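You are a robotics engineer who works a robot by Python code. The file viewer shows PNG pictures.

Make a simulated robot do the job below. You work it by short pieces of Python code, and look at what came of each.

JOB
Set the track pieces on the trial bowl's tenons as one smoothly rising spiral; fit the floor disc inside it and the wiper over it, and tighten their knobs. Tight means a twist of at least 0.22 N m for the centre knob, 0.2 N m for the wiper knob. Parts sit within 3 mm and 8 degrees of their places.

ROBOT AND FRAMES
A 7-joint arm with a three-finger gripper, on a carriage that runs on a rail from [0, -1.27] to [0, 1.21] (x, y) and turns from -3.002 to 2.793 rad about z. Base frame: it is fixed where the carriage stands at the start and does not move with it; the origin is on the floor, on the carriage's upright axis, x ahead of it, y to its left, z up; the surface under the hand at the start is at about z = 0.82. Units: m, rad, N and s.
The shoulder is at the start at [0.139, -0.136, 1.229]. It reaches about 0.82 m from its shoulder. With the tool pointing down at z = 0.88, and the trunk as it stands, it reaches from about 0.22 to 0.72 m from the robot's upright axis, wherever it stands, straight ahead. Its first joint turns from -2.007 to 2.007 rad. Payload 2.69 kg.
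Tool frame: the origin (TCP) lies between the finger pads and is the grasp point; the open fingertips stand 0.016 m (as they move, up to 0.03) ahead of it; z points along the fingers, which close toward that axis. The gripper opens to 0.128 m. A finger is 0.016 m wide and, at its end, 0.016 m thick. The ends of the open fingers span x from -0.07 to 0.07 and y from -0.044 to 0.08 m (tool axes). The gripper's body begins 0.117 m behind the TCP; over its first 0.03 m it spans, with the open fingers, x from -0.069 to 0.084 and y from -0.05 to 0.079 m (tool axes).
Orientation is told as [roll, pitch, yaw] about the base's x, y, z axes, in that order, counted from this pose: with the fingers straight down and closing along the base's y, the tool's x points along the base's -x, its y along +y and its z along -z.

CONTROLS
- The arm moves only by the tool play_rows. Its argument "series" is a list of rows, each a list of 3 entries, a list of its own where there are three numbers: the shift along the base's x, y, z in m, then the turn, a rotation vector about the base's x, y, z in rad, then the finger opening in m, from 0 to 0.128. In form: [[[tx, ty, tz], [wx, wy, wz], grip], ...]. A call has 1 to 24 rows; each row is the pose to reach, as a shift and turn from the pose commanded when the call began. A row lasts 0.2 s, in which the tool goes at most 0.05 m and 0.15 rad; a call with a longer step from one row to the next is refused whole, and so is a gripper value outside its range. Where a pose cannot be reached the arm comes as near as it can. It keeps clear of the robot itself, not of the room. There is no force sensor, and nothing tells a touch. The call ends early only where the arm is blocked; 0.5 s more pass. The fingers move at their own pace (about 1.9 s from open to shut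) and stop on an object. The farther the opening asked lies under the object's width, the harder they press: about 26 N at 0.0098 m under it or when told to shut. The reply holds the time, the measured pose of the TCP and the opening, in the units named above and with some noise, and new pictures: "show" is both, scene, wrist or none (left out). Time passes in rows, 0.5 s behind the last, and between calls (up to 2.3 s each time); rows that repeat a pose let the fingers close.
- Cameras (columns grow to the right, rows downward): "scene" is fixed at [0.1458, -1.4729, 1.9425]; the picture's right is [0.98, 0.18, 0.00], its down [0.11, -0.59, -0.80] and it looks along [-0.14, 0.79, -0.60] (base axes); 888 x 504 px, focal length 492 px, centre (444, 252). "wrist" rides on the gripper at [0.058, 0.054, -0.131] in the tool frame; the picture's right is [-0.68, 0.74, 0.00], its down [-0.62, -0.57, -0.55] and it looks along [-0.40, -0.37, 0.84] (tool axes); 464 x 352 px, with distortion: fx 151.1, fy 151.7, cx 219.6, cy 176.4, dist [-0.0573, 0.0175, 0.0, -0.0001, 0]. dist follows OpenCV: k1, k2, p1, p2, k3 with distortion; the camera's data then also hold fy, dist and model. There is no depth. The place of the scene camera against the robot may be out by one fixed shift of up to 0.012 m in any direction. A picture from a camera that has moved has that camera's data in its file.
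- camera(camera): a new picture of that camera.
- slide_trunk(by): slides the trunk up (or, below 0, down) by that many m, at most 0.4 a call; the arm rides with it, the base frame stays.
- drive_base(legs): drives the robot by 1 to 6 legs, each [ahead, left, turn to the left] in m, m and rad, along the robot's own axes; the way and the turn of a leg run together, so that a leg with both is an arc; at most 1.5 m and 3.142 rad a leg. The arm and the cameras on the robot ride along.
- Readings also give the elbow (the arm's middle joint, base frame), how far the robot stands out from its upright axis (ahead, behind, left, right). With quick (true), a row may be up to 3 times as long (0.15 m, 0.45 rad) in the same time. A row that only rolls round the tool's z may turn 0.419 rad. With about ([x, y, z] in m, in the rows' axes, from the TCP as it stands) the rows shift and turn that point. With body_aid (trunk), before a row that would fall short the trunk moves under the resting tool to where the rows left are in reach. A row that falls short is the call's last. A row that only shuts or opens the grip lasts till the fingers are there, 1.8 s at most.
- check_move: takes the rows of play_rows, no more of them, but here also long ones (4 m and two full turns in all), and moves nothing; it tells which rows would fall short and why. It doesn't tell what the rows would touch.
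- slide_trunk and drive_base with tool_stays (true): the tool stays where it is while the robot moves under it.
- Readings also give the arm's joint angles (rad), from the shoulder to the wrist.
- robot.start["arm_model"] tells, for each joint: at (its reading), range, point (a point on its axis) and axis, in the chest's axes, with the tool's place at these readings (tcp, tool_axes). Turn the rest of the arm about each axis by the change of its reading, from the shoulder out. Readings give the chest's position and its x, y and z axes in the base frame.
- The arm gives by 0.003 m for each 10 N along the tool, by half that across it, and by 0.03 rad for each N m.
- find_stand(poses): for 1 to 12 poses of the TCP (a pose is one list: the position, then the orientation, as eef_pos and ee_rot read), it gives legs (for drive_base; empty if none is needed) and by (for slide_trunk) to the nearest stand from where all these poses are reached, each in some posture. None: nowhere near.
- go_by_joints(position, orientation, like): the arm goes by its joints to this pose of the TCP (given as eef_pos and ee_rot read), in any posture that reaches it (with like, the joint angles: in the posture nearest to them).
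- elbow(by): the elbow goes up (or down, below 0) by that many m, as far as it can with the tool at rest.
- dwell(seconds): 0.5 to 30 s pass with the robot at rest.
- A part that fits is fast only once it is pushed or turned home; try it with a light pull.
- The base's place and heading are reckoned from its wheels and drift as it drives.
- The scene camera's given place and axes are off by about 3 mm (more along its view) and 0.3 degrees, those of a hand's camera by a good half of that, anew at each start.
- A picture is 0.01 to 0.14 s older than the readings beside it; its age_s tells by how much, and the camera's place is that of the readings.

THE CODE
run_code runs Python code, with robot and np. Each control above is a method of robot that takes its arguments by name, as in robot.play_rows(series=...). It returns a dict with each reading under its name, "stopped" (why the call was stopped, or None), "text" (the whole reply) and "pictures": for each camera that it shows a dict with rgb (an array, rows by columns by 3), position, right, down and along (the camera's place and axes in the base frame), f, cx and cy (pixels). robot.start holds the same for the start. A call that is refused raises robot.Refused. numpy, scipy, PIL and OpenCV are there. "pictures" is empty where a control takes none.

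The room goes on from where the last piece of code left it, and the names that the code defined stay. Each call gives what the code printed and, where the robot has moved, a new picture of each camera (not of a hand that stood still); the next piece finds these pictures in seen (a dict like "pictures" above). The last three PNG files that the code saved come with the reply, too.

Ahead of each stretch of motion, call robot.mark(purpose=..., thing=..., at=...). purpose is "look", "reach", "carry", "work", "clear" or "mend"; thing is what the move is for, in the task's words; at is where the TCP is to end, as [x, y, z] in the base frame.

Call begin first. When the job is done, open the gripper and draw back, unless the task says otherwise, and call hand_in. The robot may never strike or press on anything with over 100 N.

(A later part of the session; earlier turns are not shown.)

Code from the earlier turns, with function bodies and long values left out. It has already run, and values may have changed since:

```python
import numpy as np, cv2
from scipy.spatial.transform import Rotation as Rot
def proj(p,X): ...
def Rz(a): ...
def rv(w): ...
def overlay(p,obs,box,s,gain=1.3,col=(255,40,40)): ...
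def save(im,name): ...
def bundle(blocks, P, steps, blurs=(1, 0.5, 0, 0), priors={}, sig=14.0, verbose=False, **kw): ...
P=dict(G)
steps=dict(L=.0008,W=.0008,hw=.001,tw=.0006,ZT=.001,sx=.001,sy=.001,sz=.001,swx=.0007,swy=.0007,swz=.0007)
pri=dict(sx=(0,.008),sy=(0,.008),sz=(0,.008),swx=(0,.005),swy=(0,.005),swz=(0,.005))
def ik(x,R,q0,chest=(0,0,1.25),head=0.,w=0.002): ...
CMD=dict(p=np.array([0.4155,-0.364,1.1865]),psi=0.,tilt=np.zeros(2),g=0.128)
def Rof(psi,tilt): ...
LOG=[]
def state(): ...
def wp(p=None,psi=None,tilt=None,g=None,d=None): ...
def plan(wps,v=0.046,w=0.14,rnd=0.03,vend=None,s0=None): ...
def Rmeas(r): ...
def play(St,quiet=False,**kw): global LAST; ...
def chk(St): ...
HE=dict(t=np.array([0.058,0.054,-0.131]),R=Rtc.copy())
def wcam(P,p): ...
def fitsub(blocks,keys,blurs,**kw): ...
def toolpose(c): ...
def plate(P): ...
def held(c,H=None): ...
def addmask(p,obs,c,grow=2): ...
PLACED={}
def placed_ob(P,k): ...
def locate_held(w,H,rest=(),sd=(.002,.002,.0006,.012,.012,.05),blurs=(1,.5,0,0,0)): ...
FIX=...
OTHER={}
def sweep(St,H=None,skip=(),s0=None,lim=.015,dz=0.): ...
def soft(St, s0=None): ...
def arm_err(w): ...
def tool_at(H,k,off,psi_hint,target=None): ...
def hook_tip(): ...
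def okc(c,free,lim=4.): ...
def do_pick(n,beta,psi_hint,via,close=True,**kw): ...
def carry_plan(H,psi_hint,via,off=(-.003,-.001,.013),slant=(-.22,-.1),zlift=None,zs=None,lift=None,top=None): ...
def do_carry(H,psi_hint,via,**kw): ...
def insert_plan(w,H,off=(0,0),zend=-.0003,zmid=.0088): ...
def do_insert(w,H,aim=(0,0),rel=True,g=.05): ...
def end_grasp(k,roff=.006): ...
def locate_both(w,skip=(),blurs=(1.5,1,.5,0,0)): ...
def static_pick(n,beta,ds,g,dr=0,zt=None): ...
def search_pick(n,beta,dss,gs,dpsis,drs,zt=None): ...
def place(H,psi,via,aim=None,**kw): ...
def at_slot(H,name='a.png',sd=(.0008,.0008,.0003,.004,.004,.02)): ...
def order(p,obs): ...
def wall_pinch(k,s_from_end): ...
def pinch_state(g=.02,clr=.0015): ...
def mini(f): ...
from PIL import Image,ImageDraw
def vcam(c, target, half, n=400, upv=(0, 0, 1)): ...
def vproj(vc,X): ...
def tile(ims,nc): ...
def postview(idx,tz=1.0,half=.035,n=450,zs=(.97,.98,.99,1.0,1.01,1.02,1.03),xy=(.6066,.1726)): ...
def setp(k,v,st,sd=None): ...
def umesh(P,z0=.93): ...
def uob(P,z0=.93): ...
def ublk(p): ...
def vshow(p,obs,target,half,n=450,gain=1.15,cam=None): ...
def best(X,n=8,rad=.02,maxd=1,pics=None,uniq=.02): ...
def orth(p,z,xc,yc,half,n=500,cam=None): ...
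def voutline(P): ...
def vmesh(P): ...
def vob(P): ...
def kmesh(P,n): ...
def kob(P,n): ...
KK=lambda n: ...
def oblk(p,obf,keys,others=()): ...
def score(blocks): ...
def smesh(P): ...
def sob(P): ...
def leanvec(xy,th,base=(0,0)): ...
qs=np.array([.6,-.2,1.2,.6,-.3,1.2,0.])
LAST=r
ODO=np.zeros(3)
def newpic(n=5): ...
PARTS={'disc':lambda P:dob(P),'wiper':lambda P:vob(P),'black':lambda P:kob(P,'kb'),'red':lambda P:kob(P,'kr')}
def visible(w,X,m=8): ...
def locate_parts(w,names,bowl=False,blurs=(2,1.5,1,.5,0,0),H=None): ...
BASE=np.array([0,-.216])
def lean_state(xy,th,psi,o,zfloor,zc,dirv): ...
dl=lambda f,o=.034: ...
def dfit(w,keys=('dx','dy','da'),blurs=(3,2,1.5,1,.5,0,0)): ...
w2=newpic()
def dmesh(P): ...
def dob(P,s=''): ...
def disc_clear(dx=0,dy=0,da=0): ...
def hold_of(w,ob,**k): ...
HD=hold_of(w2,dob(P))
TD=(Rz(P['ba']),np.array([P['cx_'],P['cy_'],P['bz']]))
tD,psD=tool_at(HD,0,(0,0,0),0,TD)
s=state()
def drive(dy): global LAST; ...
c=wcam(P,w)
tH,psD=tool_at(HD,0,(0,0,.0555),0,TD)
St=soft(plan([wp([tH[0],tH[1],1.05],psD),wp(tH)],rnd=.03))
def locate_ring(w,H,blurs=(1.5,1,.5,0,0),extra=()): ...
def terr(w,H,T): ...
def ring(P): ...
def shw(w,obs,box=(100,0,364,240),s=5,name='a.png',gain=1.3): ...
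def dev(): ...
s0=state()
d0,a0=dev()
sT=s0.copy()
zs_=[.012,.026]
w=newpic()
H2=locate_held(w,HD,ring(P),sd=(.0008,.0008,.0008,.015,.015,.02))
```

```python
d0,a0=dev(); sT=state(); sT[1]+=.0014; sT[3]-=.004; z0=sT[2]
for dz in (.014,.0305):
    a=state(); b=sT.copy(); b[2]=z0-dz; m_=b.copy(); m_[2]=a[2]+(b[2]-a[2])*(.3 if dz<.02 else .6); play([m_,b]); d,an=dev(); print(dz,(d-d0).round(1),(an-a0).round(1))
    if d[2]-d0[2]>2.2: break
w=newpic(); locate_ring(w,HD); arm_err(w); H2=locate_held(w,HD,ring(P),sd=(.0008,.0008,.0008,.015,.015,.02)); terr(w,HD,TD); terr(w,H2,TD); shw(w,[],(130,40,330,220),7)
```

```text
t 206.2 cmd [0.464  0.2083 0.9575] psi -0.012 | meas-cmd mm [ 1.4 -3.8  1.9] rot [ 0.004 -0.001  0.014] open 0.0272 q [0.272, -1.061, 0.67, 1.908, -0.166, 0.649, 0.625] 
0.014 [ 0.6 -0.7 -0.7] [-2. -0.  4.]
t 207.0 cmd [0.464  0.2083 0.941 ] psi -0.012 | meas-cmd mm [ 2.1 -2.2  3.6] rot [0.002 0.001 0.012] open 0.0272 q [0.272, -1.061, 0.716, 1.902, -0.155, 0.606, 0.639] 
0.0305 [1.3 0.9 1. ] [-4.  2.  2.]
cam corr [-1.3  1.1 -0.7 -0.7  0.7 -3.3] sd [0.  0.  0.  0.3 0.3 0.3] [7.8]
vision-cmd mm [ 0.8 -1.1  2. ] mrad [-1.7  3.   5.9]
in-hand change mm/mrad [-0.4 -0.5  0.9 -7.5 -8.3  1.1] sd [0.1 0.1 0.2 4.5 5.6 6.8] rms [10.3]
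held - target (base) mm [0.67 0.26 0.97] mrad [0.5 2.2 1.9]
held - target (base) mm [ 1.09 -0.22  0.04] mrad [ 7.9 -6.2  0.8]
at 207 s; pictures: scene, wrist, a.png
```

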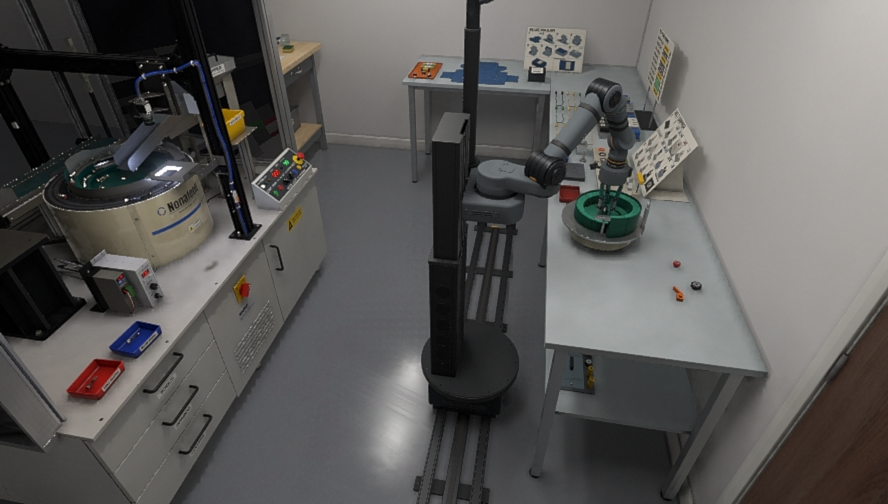

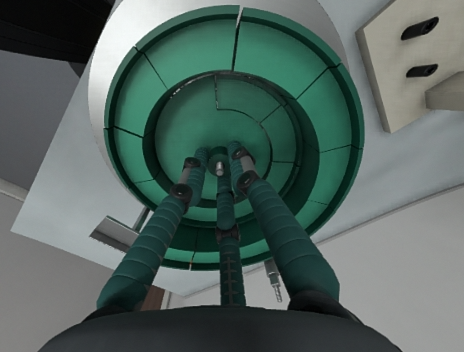

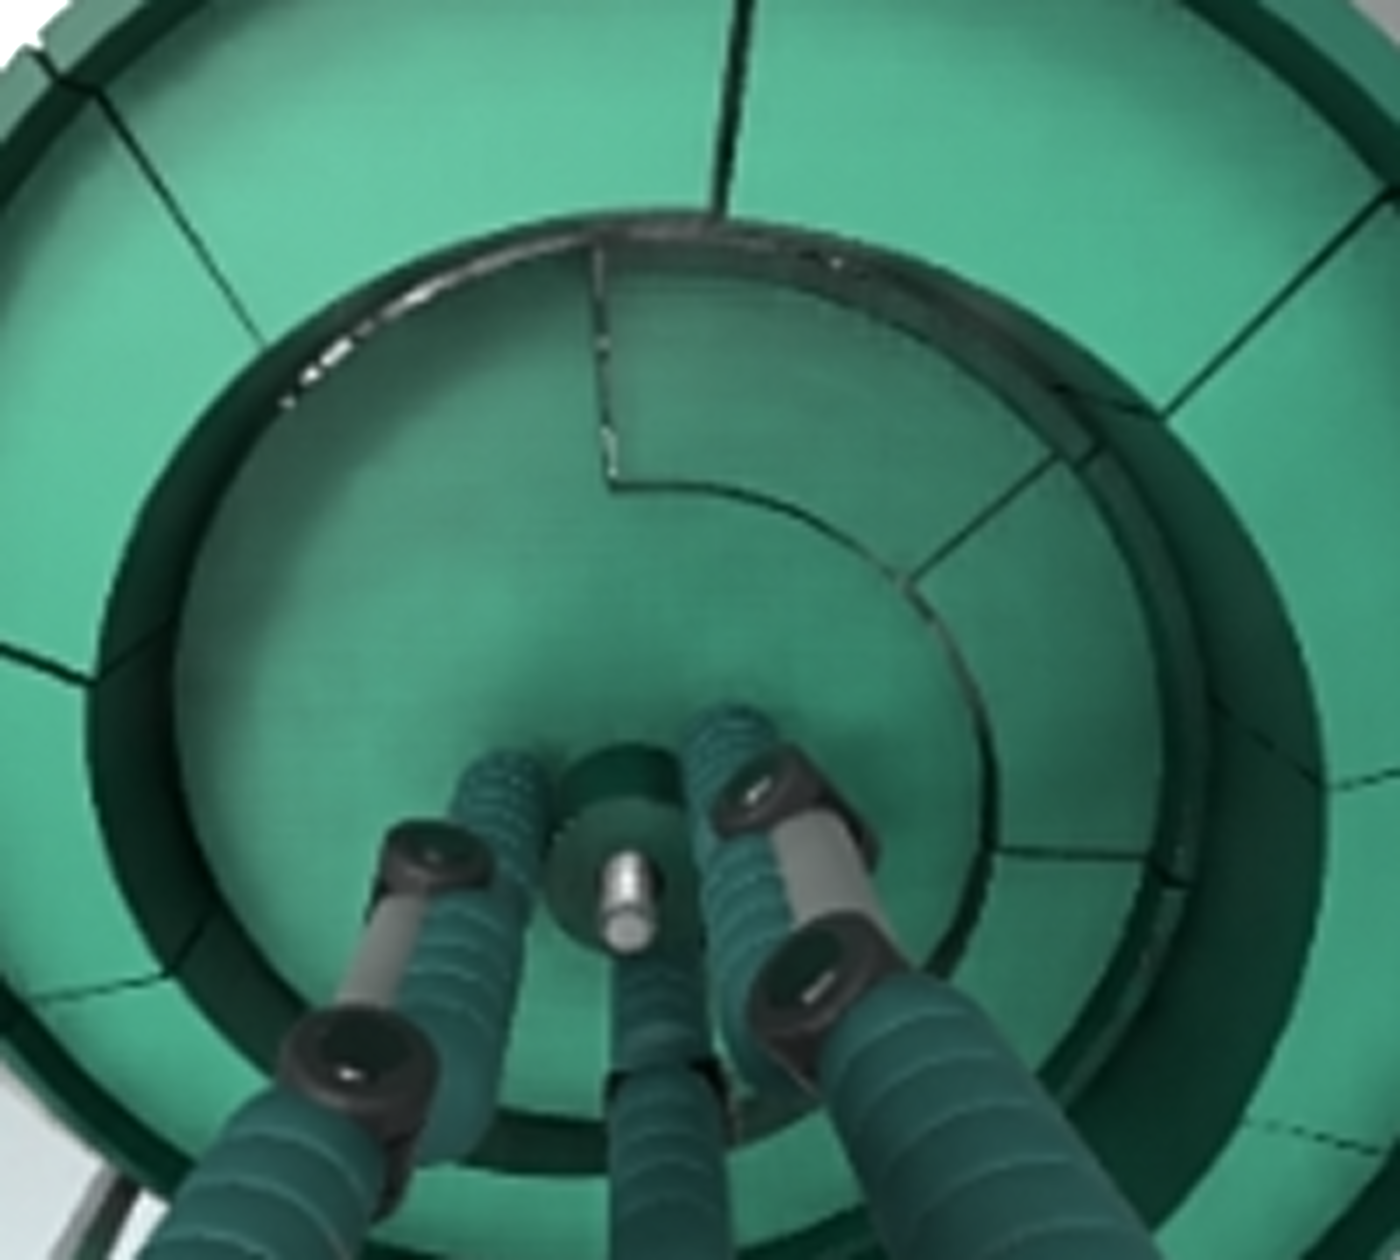

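```python
robot.mark(purpose='clear',thing='floor disc',at=[float(x) for x in CMD['p']])
s=state(); s[6]=.045; play([s])
w=newpic(); locate_ring(w,None)
for k,v,st,sd_ in zip(('gx','gy','gz','gwx','gwy','ga'),(P['cx_'],P['cy_'],P['bz'],0,0,P['ba']),(.0004,.0004,.0004,.006,.006,.008),(.002,.002,.003,.03,.03,.05)): setp(k,v,st,sd_)
GK=['gx','gy','gz','gwx','gwy','ga']
def gob(P): return dmesh(P),rv([P['gwx'],P['gwy'],0])@Rz(P['ga']),np.array([P['gx'],P['gy'],P['gz']])
print([getattr(placed_ob(P,k)[0],'layer',None) for k in (0,7,15)],getattr(plate(P)[0],'layer',None))
v=dict(w); v['mask']=w['fm'].copy(); addmask(v,[sob(P)],wcam(P,w),1)
sd,r=fitsub([(lambda P,full:(wcam(P,v),[gob(P)]+(ring(P) if full else []),1),GK)],GK,(1,.5,0,0,0)); print(np.round([P[k] for k in GK],4),np.round([sd[k] for k in GK],4),r)
WDS=w; shw(w,ring(P)+[gob(P)],(130,40,330,220),7)
```

```text
t 207.7 cmd [0.464  0.2083 0.941 ] psi -0.012 | meas-cmd mm [ 1.2 -1.8  2.7] rot [0.002 0.001 0.012] open 0.0453 q [0.271, -1.059, 0.717, 1.901, -0.155, 0.606, 0.639] 
cam corr [-0.4  1.9  0.2 -1.7 -1.4 -5.3] sd [0.  0.  0.  0.3 0.3 0.3] [8.7]
[None, None, None] -1
[ 0.4653  0.2069  0.897   0.0074 -0.0102  2.4436] [0.0001 0.0002 0.0004 0.0055 0.0056 0.0067] [7.5]
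at 208 s; pictures: scene, wrist, a.png
```

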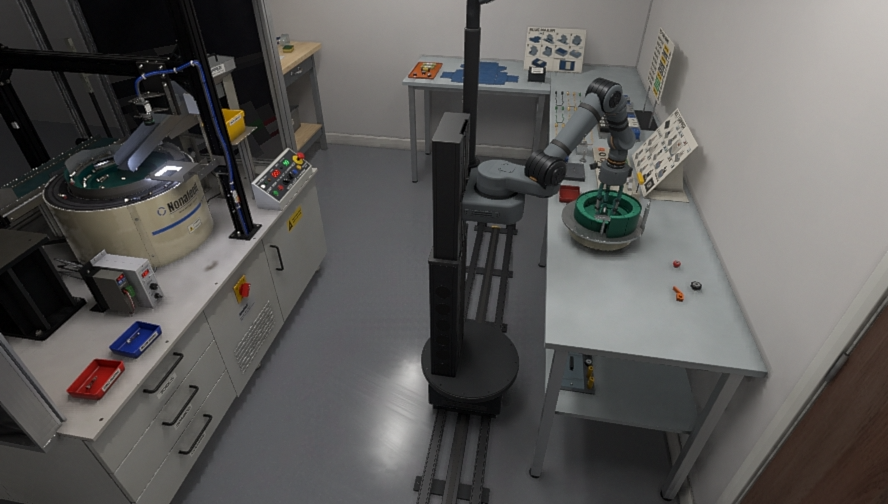

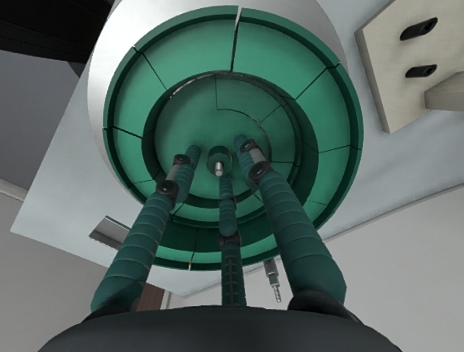

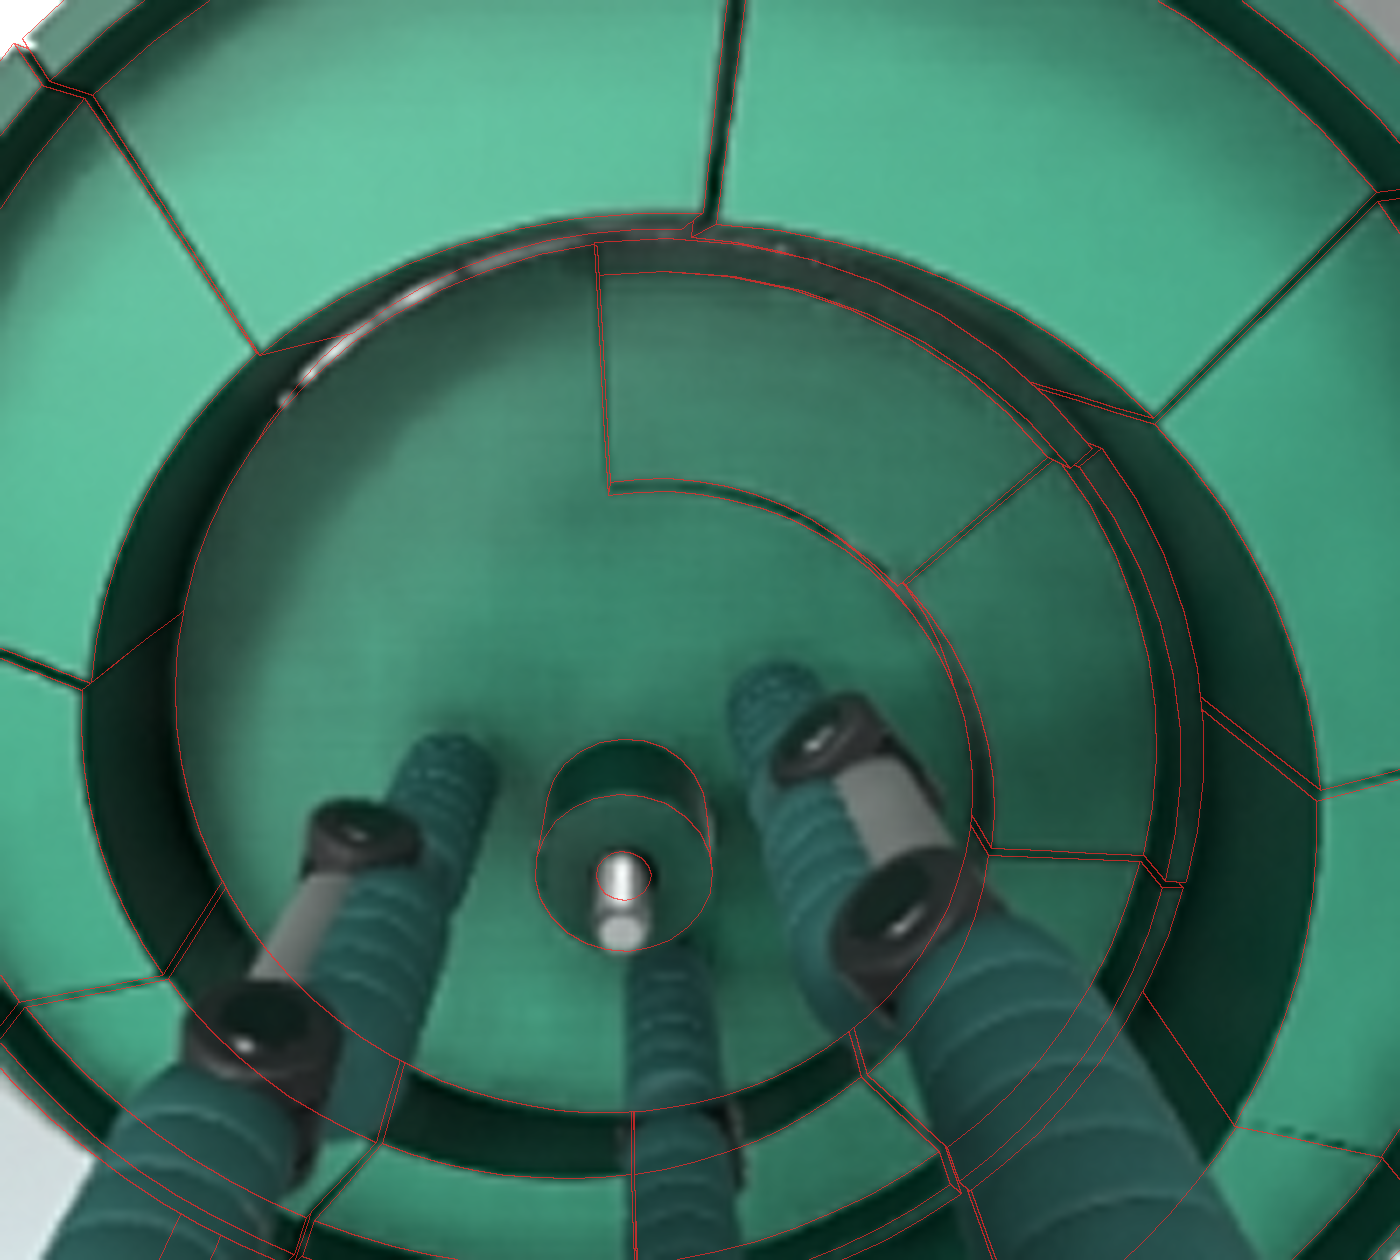

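```python
P.update(gx=P['cx_'],gy=P['cy_'],gz=P['bz'],gwx=0.,gwy=0.,ga=2.45); OTHER['disc']=gob(P)
gx=np.array([P['vx'],P['vy']])+Rz(P['va'])[:2,0]*.004; psV=P['va']-np.pi/6; zV=P['ZT']+.0015+.030-.0008
s=state()
St=soft(plan([wp([s[0],s[1],1.035]),wp([.545,.04,1.035],.35),wp([gx[0]-.003,gx[1]+.002,.91],psV),wp([*gx,zV+.0015])],rnd=.035)); print(len(St),sweep(St),chk(St)); print(St[:,:4].round(3))
print(ik(St[-1,:3],Rof(psV,(0,0)),qs,(0,BASE[1],1.214),w=1e-4))
```

```text
14 {'disc': 0.3, 'wiper': 8.4, 'table': 2.1} every row is in reach
[[ 0.464  0.208  0.965 -0.012]
 [ 0.465  0.207  1.013 -0.009]
 [ 0.481  0.173  1.035  0.065]
 [ 0.502  0.129  1.035  0.159]
 [ 0.523  0.086  1.035  0.252]
 [ 0.546  0.044  1.031  0.348]
 [ 0.573  0.009  1.012  0.449]
 [ 0.602 -0.022  0.989  0.549]
 [ 0.631 -0.052  0.966  0.649]
 [ 0.66  -0.083  0.943  0.749]
 [ 0.688 -0.114  0.919  0.847]
 [ 0.702 -0.128  0.877  0.89 ]
 [ 0.703 -0.129  0.856  0.89 ]
 [ 0.703 -0.129  0.853  0.89 ]]
(array([ 0.4718, -0.3716,  1.4116,  0.7103, -0.3289,  1.1976, -1.3195]), np.float64(6.023097580145742e-08), np.float64(6.872651060618443e-07))
at 208 s; pictures: scene, wrist
```

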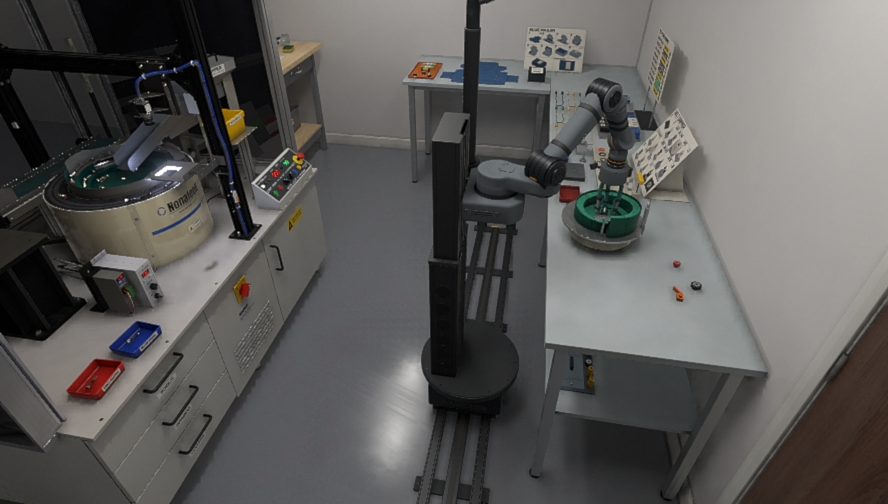

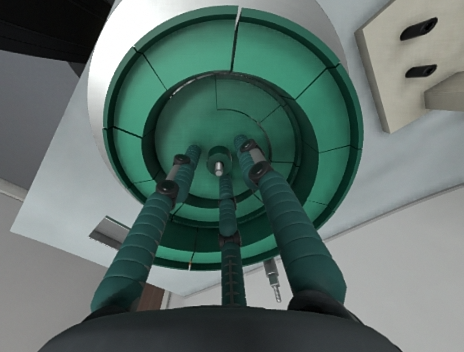

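```python
St[-1,2]-=.0005
robot.mark(purpose='reach',thing='wiper',at=[float(x) for x in St[-1,:3]])
play(St)
w=newpic(); locate_parts(w,list(PARTS),bowl=True); arm_err(w); Rt,tt=toolpose(wcam(P,w)); print('tool in wiper frame',Rz(-P['va'])@(tt-vob(P)[2]))
shw(w,[f(P) for f in PARTS.values()],(150,90,330,230),7)
```

```text
t 210.8 cmd [ 0.7034 -0.1293  0.8523] psi 0.890 | meas-cmd mm [ 0.8 -3.7  1.6] rot [-0.002  0.003  0.009] open 0.0453 q [0.394, -0.267, 1.381, 0.768, -0.319, 1.162, -1.34] 
cam corr [-0.2  0.1 -0.3  1.9  0.9  0.3] sd [0.4 0.4 0.5 1.7 2.1 1.4] [6.  8.8 9.4 0. ]
vision-cmd mm [ 0.8 -1.6  0.4] mrad [-0.7  1.7 10.3]
tool in wiper frame [ 0.0026 -0.001   0.0321]
at 211 s; pictures: scene, wrist, a.png
```

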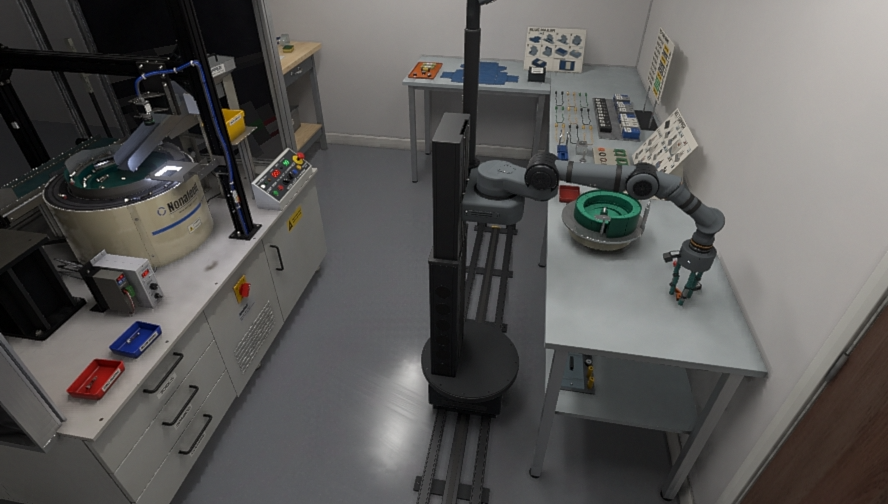

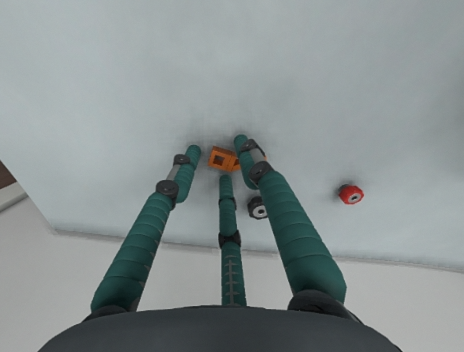

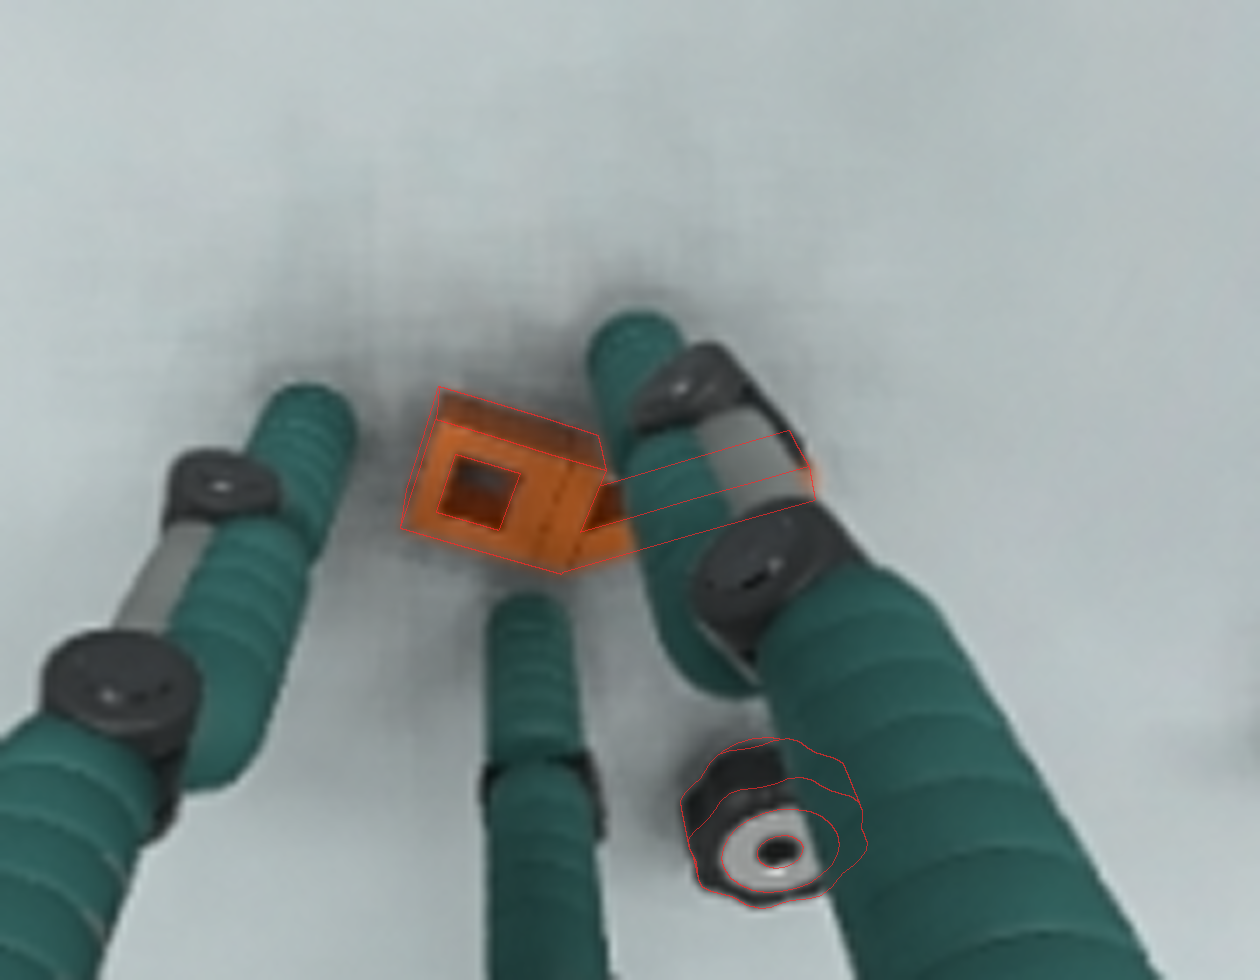

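```python
WV=[w]
s=state(); s[1]+=.0015; s[0]-=.0004; s[2]-=.0003; s1=s.copy(); s1[6]=.03; s2=s.copy(); s2[6]=.015; play([s1,s2])
w=newpic(); locate_parts(w,['black','red']); arm_err(w)
v=dict(w); v['mask']=w['fm'].copy(); old=[P[k] for k in('vx','vy','va')]
print(fitsub([(lambda P,full:(wcam(P,v),[vob(P)],1),['vx','vy','va'])],['vx','vy','va'],(1.5,1,.5,0,0,0)),np.array([P[k] for k in('vx','vy','va')])-old)
Rt,tt=toolpose(wcam(P,w)); print('tool in wiper frame',Rz(-P['va'])@(tt-vob(P)[2]))
HV=hold_of(w,vob(P)); print(HV['t']); WV.append(w)
shw(w,[f(P) for f in PARTS.values()],(180,120,290,200),12)
```

```text
t 212.0 cmd [ 0.703  -0.1278  0.852 ] psi 0.890 | meas-cmd mm [ 0.4 -2.8  3.2] rot [-0.002  0.002  0.01 ] open 0.0252 q [0.398, -0.274, 1.375, 0.78, -0.316, 1.154, -1.333] 
cam corr [-1.   0.6 -0.9  0.7  2.7  0.7] sd [0.6 0.6 0.6 2.4 2.9 2.7] [6.4 9.8]
vision-cmd mm [ 1.  -0.9  0.8] mrad [-1.8  1.8  9.7]
({'vx': np.float64(0.00023628729880327765), 'vy': np.float64(0.00020133815023088572), 'va': np.float64(0.0067334565240771685)}, array([6.2], dtype=float32)) [0.0002 0.0017 0.0009]
tool in wiper frame [ 0.003  -0.0006  0.0322]
[ 0.0029 -0.0008  0.0322]
at 212 s; pictures: scene, wrist, a.png
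```

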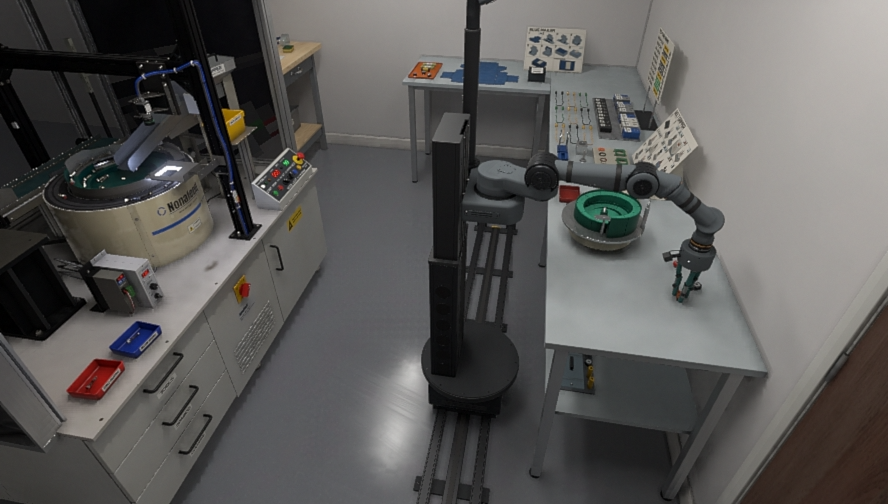

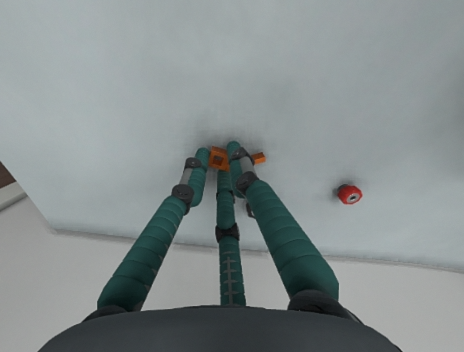

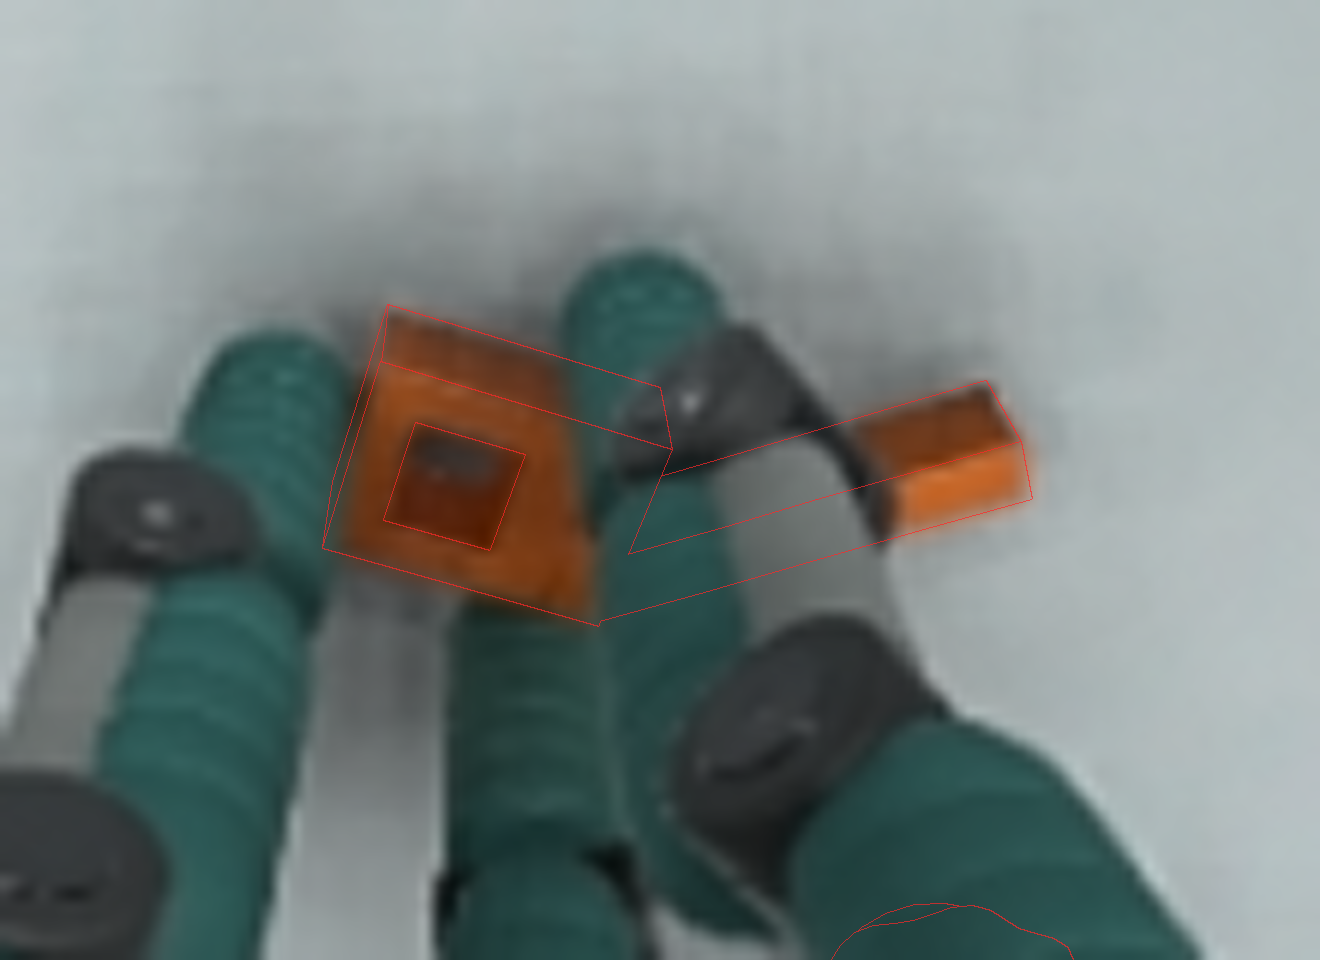

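```python
OTHER.pop('wiper'); PARTS.pop('wiper')
# slide along the camera ray to the geometric centre of the grasp
cam_t=HE['t']; ray_=HV['t']+[0,0,-.01]-cam_t; ray_/=ray_[2]; HV['t']=HV['t']+ray_*.0008; print(HV['t'],-HV['R'].T@HV['t'])
TV=(Rz(P['ua']+np.pi),np.array([P['ux'],P['uy'],P['uz1']]))
tH,psH=tool_at(HV,0,(0,0,.0345),2.36,TV); s=state()
St=soft(plan([wp([s[0],s[1],.895]),wp([.632,.085,1.072],psH-.2),wp([tH[0],tH[1],1.075],psH),wp(tH)],rnd=.03)); print(len(St),sweep(St,HV),chk(St)); print(St[:,:4].round(3))
robot.mark(purpose='carry',thing='wiper',at=[float(x) for x in tool_at(HV,0,(0,0,0),2.36,TV)[0]])
play(St)
def post_fit(w,H,zlo=.955):
    c=wcam(P,w); q=dict(w); m=w['fm'].copy(); keep=np.zeros_like(m); pts=proj(c,np.array([[P['ux'],P['uy'],z] for z in np.linspace(zlo,1.02,30)]))
    for u in pts: cv2.circle(keep,(int(u[0]),int(u[1])),14,1,-1)
    q['mask']=m*keep
    if H is not None: addmask(q,[held(c,H)],c,2)
    old=np.array([P['ux'],P['uy']]); Q=dict(P)
    sd,r=bundle([(lambda P,full:(wcam(P,q),[uob(P,.899)],1),['ux','uy'])],Q,{k:steps[k] for k in('ux','uy')},blurs=(1,.5,0,0,0),priors={'ux':(P['ux'],.002),'uy':(P['uy'],.002)})
    d=np.array([Q['ux'],Q['uy']])-old; print('post seen at',(d*1000).round(2),'sd',np.round([sd['ux']*1000,sd['uy']*1000],2),r); return d
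w=newpic(); locate_ring(w,HV); arm_err(w); post_fit(w,HV)
H2=locate_held(w,HV,[],sd=(.0005,.0005,.0003,.01,.01,.02)); terr(w,HV,TV); terr(w,H2,TV); shw(w,[uob(P,.899),held(wcam(P,w),H2)],(170,90,290,200),11)
```

```text
[ 0.0026 -0.0011  0.033 ] [ 0.0029 -0.0002  0.033 ]
14 {'table': 2.0, 'held-wpost': 10.5} every row is in reach
[[ 0.703 -0.128  0.875  0.891]
 [ 0.697 -0.109  0.91   1.002]
 [ 0.689 -0.086  0.93   1.142]
 [ 0.681 -0.063  0.949  1.281]
 [ 0.673 -0.039  0.969  1.421]
 [ 0.666 -0.016  0.988  1.561]
 [ 0.658  0.007  1.007  1.7  ]
 [ 0.65   0.03   1.027  1.84 ]
 [ 0.642  0.054  1.046  1.98 ]
 [ 0.634  0.079  1.064  2.119]
 [ 0.62   0.119  1.073  2.247]
 [ 0.605  0.162  1.073  2.348]
 [ 0.602  0.17   1.057  2.365]
 [ 0.602  0.171  1.055  2.368]]
t 215.4 cmd [0.602  0.171  1.0547] psi 2.368 | meas-cmd mm [ 1.1 -3.6  2.6] rot [-0.004 -0.003  0.006] open 0.0252 q [0.279, -0.791, 0.754, 1.229, -0.391, 1.363, -2.239] 
cam corr [-0.5  1.  -1.7  0.6  1.4 -4. ] sd [0.2 0.2 0.2 0.7 0.8 0.8] [11.]
vision-cmd mm [ 0.5 -0.4  0.5] mrad [ 0.1 -0.2  0.9]
post seen at [ 0.34 -0.62] sd [0.44 0.64] [8.4]
in-hand change mm/mrad [-0.2  0.1 -0.1 -1.  -1.   2.3] sd [0.3 0.2 0.3 9.2 9.3 7.7] rms [10.3]
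held - target (base) mm [ 0.6  -0.41 35.06] mrad [-1.9 -2.2  0.9]
held - target (base) mm [ 0.39 -0.34 35.13] mrad [-1.8 -0.8 -1.4]
at 215 s; pictures: scene, wrist, a.png
```

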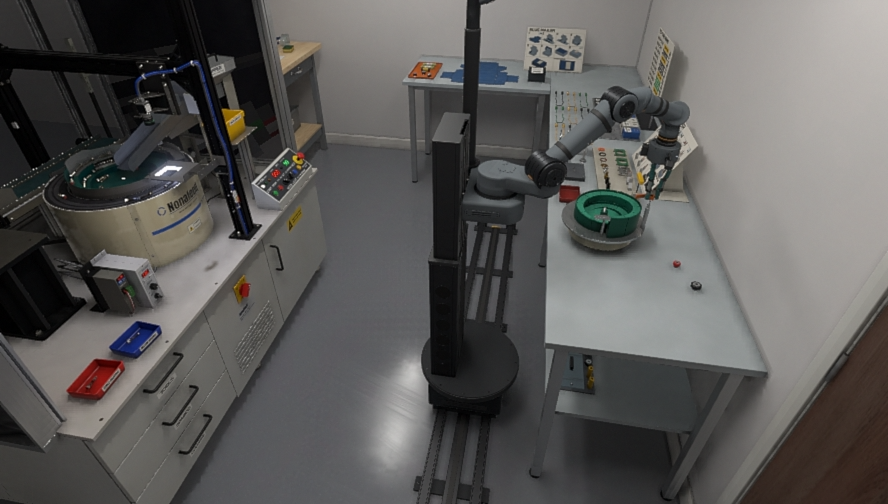

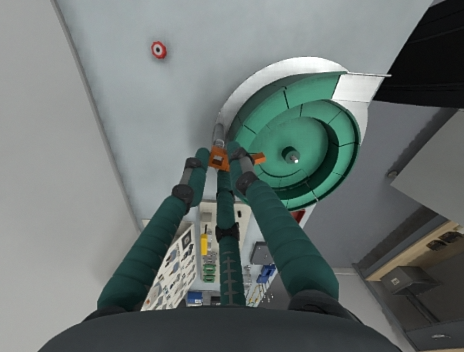

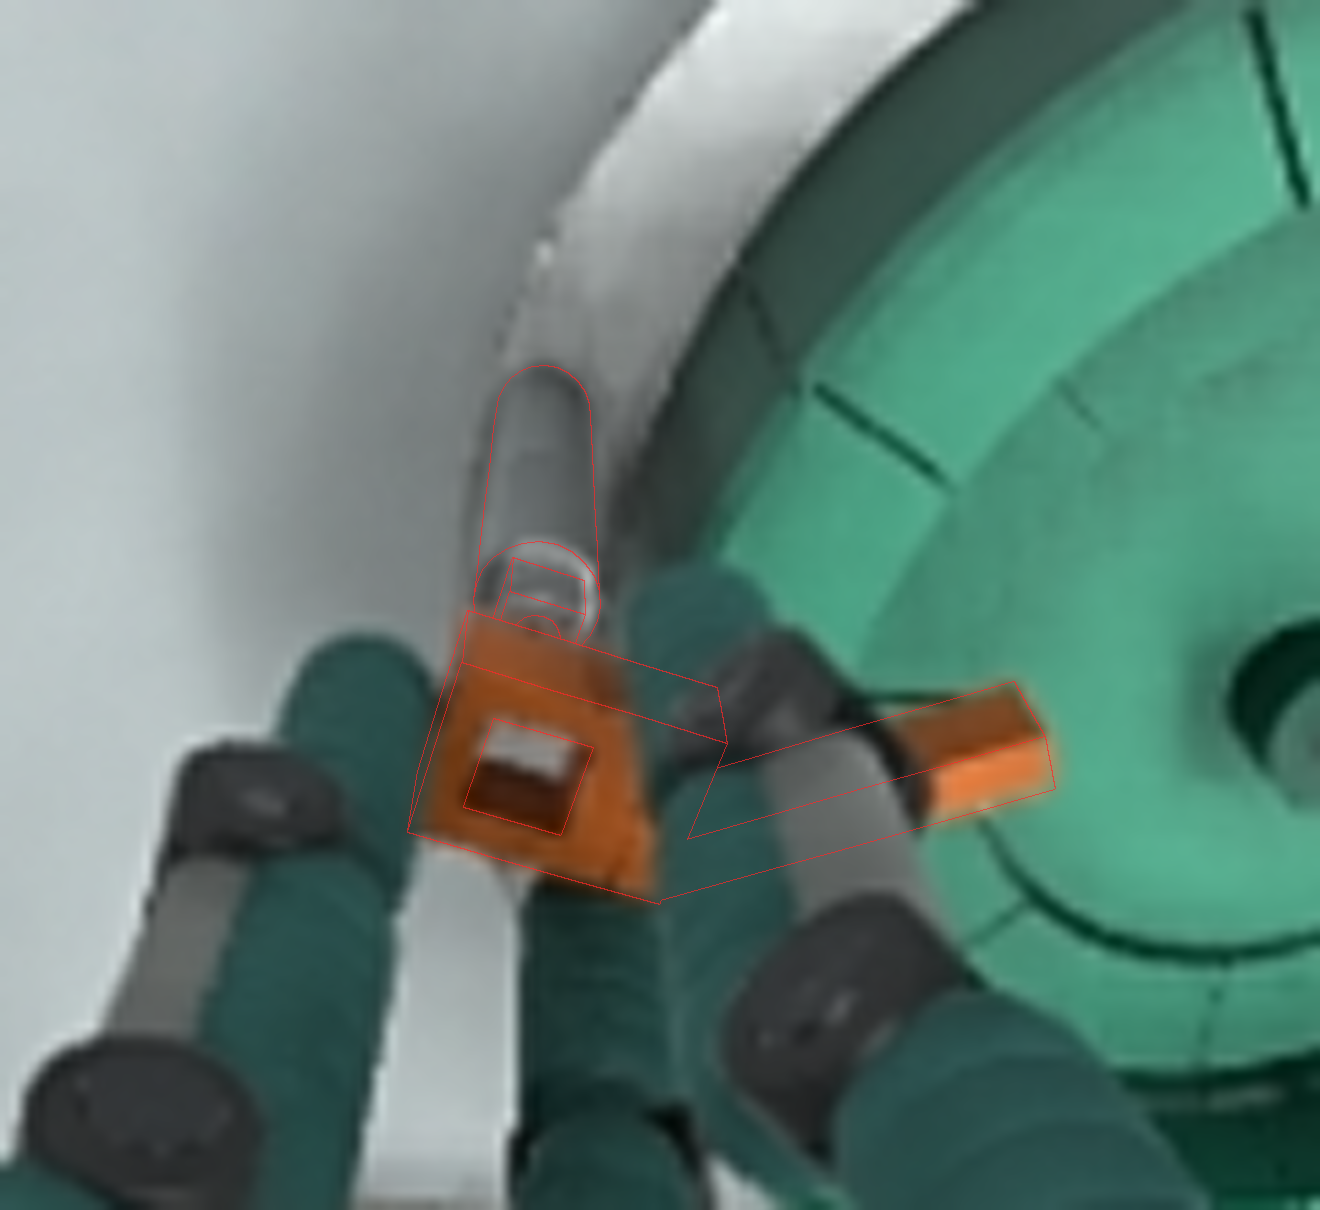

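```python
a=state(); b=a.copy(); b[2]-=.0351-.0136; b[0]-=.0002; play([a+(b-a)*.5,a+(b-a)*.92,b])
w=newpic(); locate_ring(w,HV); arm_err(w); post_fit(w,HV,.93); terr(w,H2,TV)
c=wcam(P,w); tgt=[P['ux'],P['uy'],1.008]
Image.fromarray(tile([vshow(w,[],tgt,.022,600,1.4),vshow(w,[uob(P,.899)],tgt,.022,600,1.4),vshow(w,[held(c,H2)],tgt,.022,600,1.4)],3)).save('a.png')
```

```text
t 216.3 cmd [0.6018 0.171  1.0332] psi 2.368 | meas-cmd mm [ 1.3 -4.   4.2] rot [-0.003 -0.004  0.004] open 0.0252 q [0.298, -0.817, 0.785, 1.26, -0.365, 1.285, -2.204] 
cam corr [-0.8  1.  -1.2 -1.   2.3 -5. ] sd [0.2 0.1 0.2 0.5 0.7 0.7] [11.]
vision-cmd mm [-0.4  0.1  1.4] mrad [-0.2 -1.3  0.4]
post seen at [ 1.77 -1.54] sd [0.76 1.07] [7.1]
held - target (base) mm [-0.66  0.19 14.51] mrad [-2.2 -1.9 -1.9]
at 216 s; pictures: scene, wrist, a.png
```

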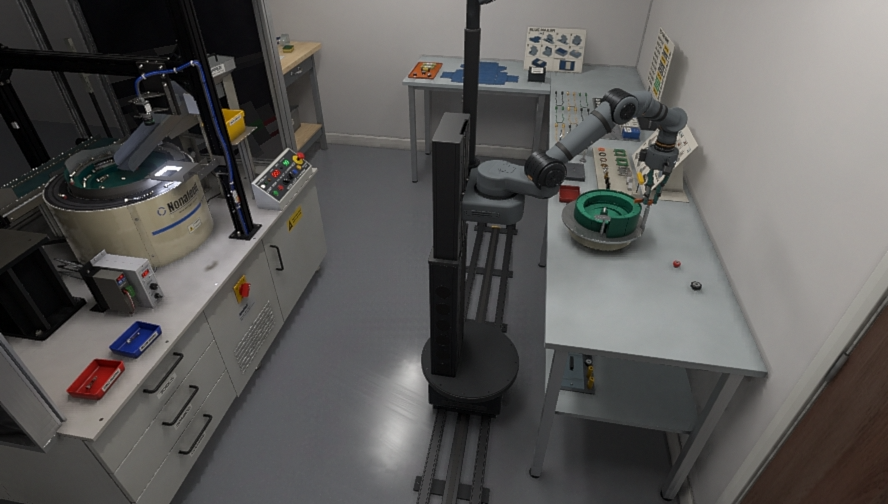

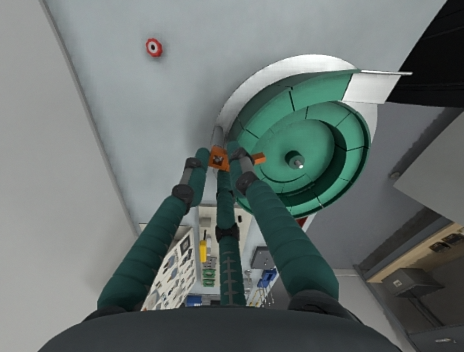

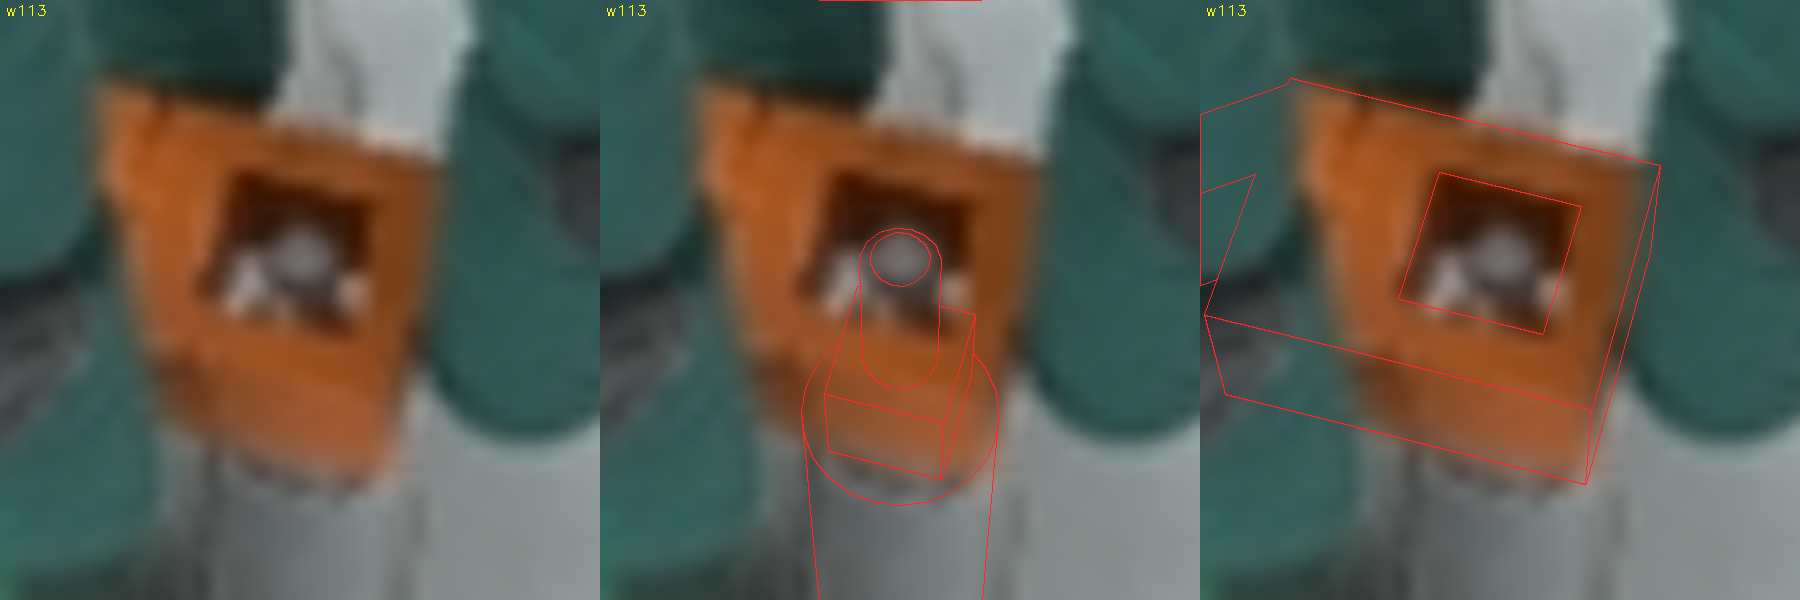

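```python
HV=H2; d0,a0=dev(); a=state(); b=a.copy(); b[0]+=.0007; b[1]-=.0001; b[3]+=.002; b1=b.copy(); b1[2]-=.001; b2=b.copy(); b2[2]-=.0085
play([b1,b2]); d,an=dev(); print((d-d0).round(1),(an-a0).round(1))
w=newpic(); locate_ring(w,HV); e,_=terr(w,HV,TV); H2=locate_held(w,HV,[],sd=(.0005,.0005,.002,.03,.03,.02)); e2,_=terr(w,H2,TV)
if e2[2]<.0078:
    b3=state(); b3[2]-=e[2]+.0005; play([b3]); d,an=dev(); print((d-d0).round(1),(an-a0).round(1))
    w=newpic(); locate_ring(w,HV); e,_=terr(w,HV,TV); H2=locate_held(w,HV,[],sd=(.0005,.0005,.002,.03,.03,.02)); e2,_=terr(w,H2,TV)
c=wcam(P,w); tgt=[P['ux'],P['uy'],1.0]
Image.fromarray(tile([vshow(w,[],tgt,.025,600,1.4),vshow(w,[uob(P,.899)],tgt,.025,600,1.4),vshow(w,[held(c,H2)],tgt,.025,600,1.4)],3)).save('a.png')
```

```text
t 217.1 cmd [0.6025 0.1709 1.0247] psi 2.370 | meas-cmd mm [ 0.  -2.1  1.9] rot [-0.003 -0.004  0.002] open 0.0252 q [0.305, -0.826, 0.801, 1.269, -0.354, 1.255, -2.194] 
[-1.3  1.9 -2.3] [ 0. -0. -2.]
cam corr [-0.9  1.6 -0.8 -0.3  0.3 -2.2] sd [0.2 0.1 0.2 0.5 0.7 0.7] [10.8]
held - target (base) mm [-0.36  0.24  5.47] mrad [-2.3 -2.5  0.3]
in-hand change mm/mrad [-0.2  0.1 -0.2  4.8 -3.7 -3.9] sd [ 0.4  0.2  0.8 21.9 18.7  9.7] rms [9.8]
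held - target (base) mm [-0.54  0.34  5.65] mrad [ 3.8 -3.2  4.3]
t 217.7 cmd [0.6025 0.1709 1.0187] psi 2.370 | meas-cmd mm [ 1.1 -2.1  2.1] rot [-0.004 -0.003  0.002] open 0.0252 q [0.309, -0.829, 0.81, 1.274, -0.349, 1.237, -2.187] 
[-0.2  1.9 -2.1] [-0.7  0.7 -2. ]
cam corr [-1.   1.2 -0.9  0.3  0.7 -3.8] sd [0.2 0.1 0.1 0.5 0.6 0.6] [10.8]
held - target (base) mm [-0.53 -0.21  0.47] mrad [-1.8 -3.5 -2.1]
in-hand change mm/mrad [-0.1 -0.  -0.4  4.  -3.  -5.7] sd [ 0.4  0.3  0.7 20.  20.4 10. ] rms [10.1]
held - target (base) mm [-0.61 -0.07  0.83] mrad [ 3.1 -4.2  3.7]
at 218 s; pictures: scene, wrist, a.png
```

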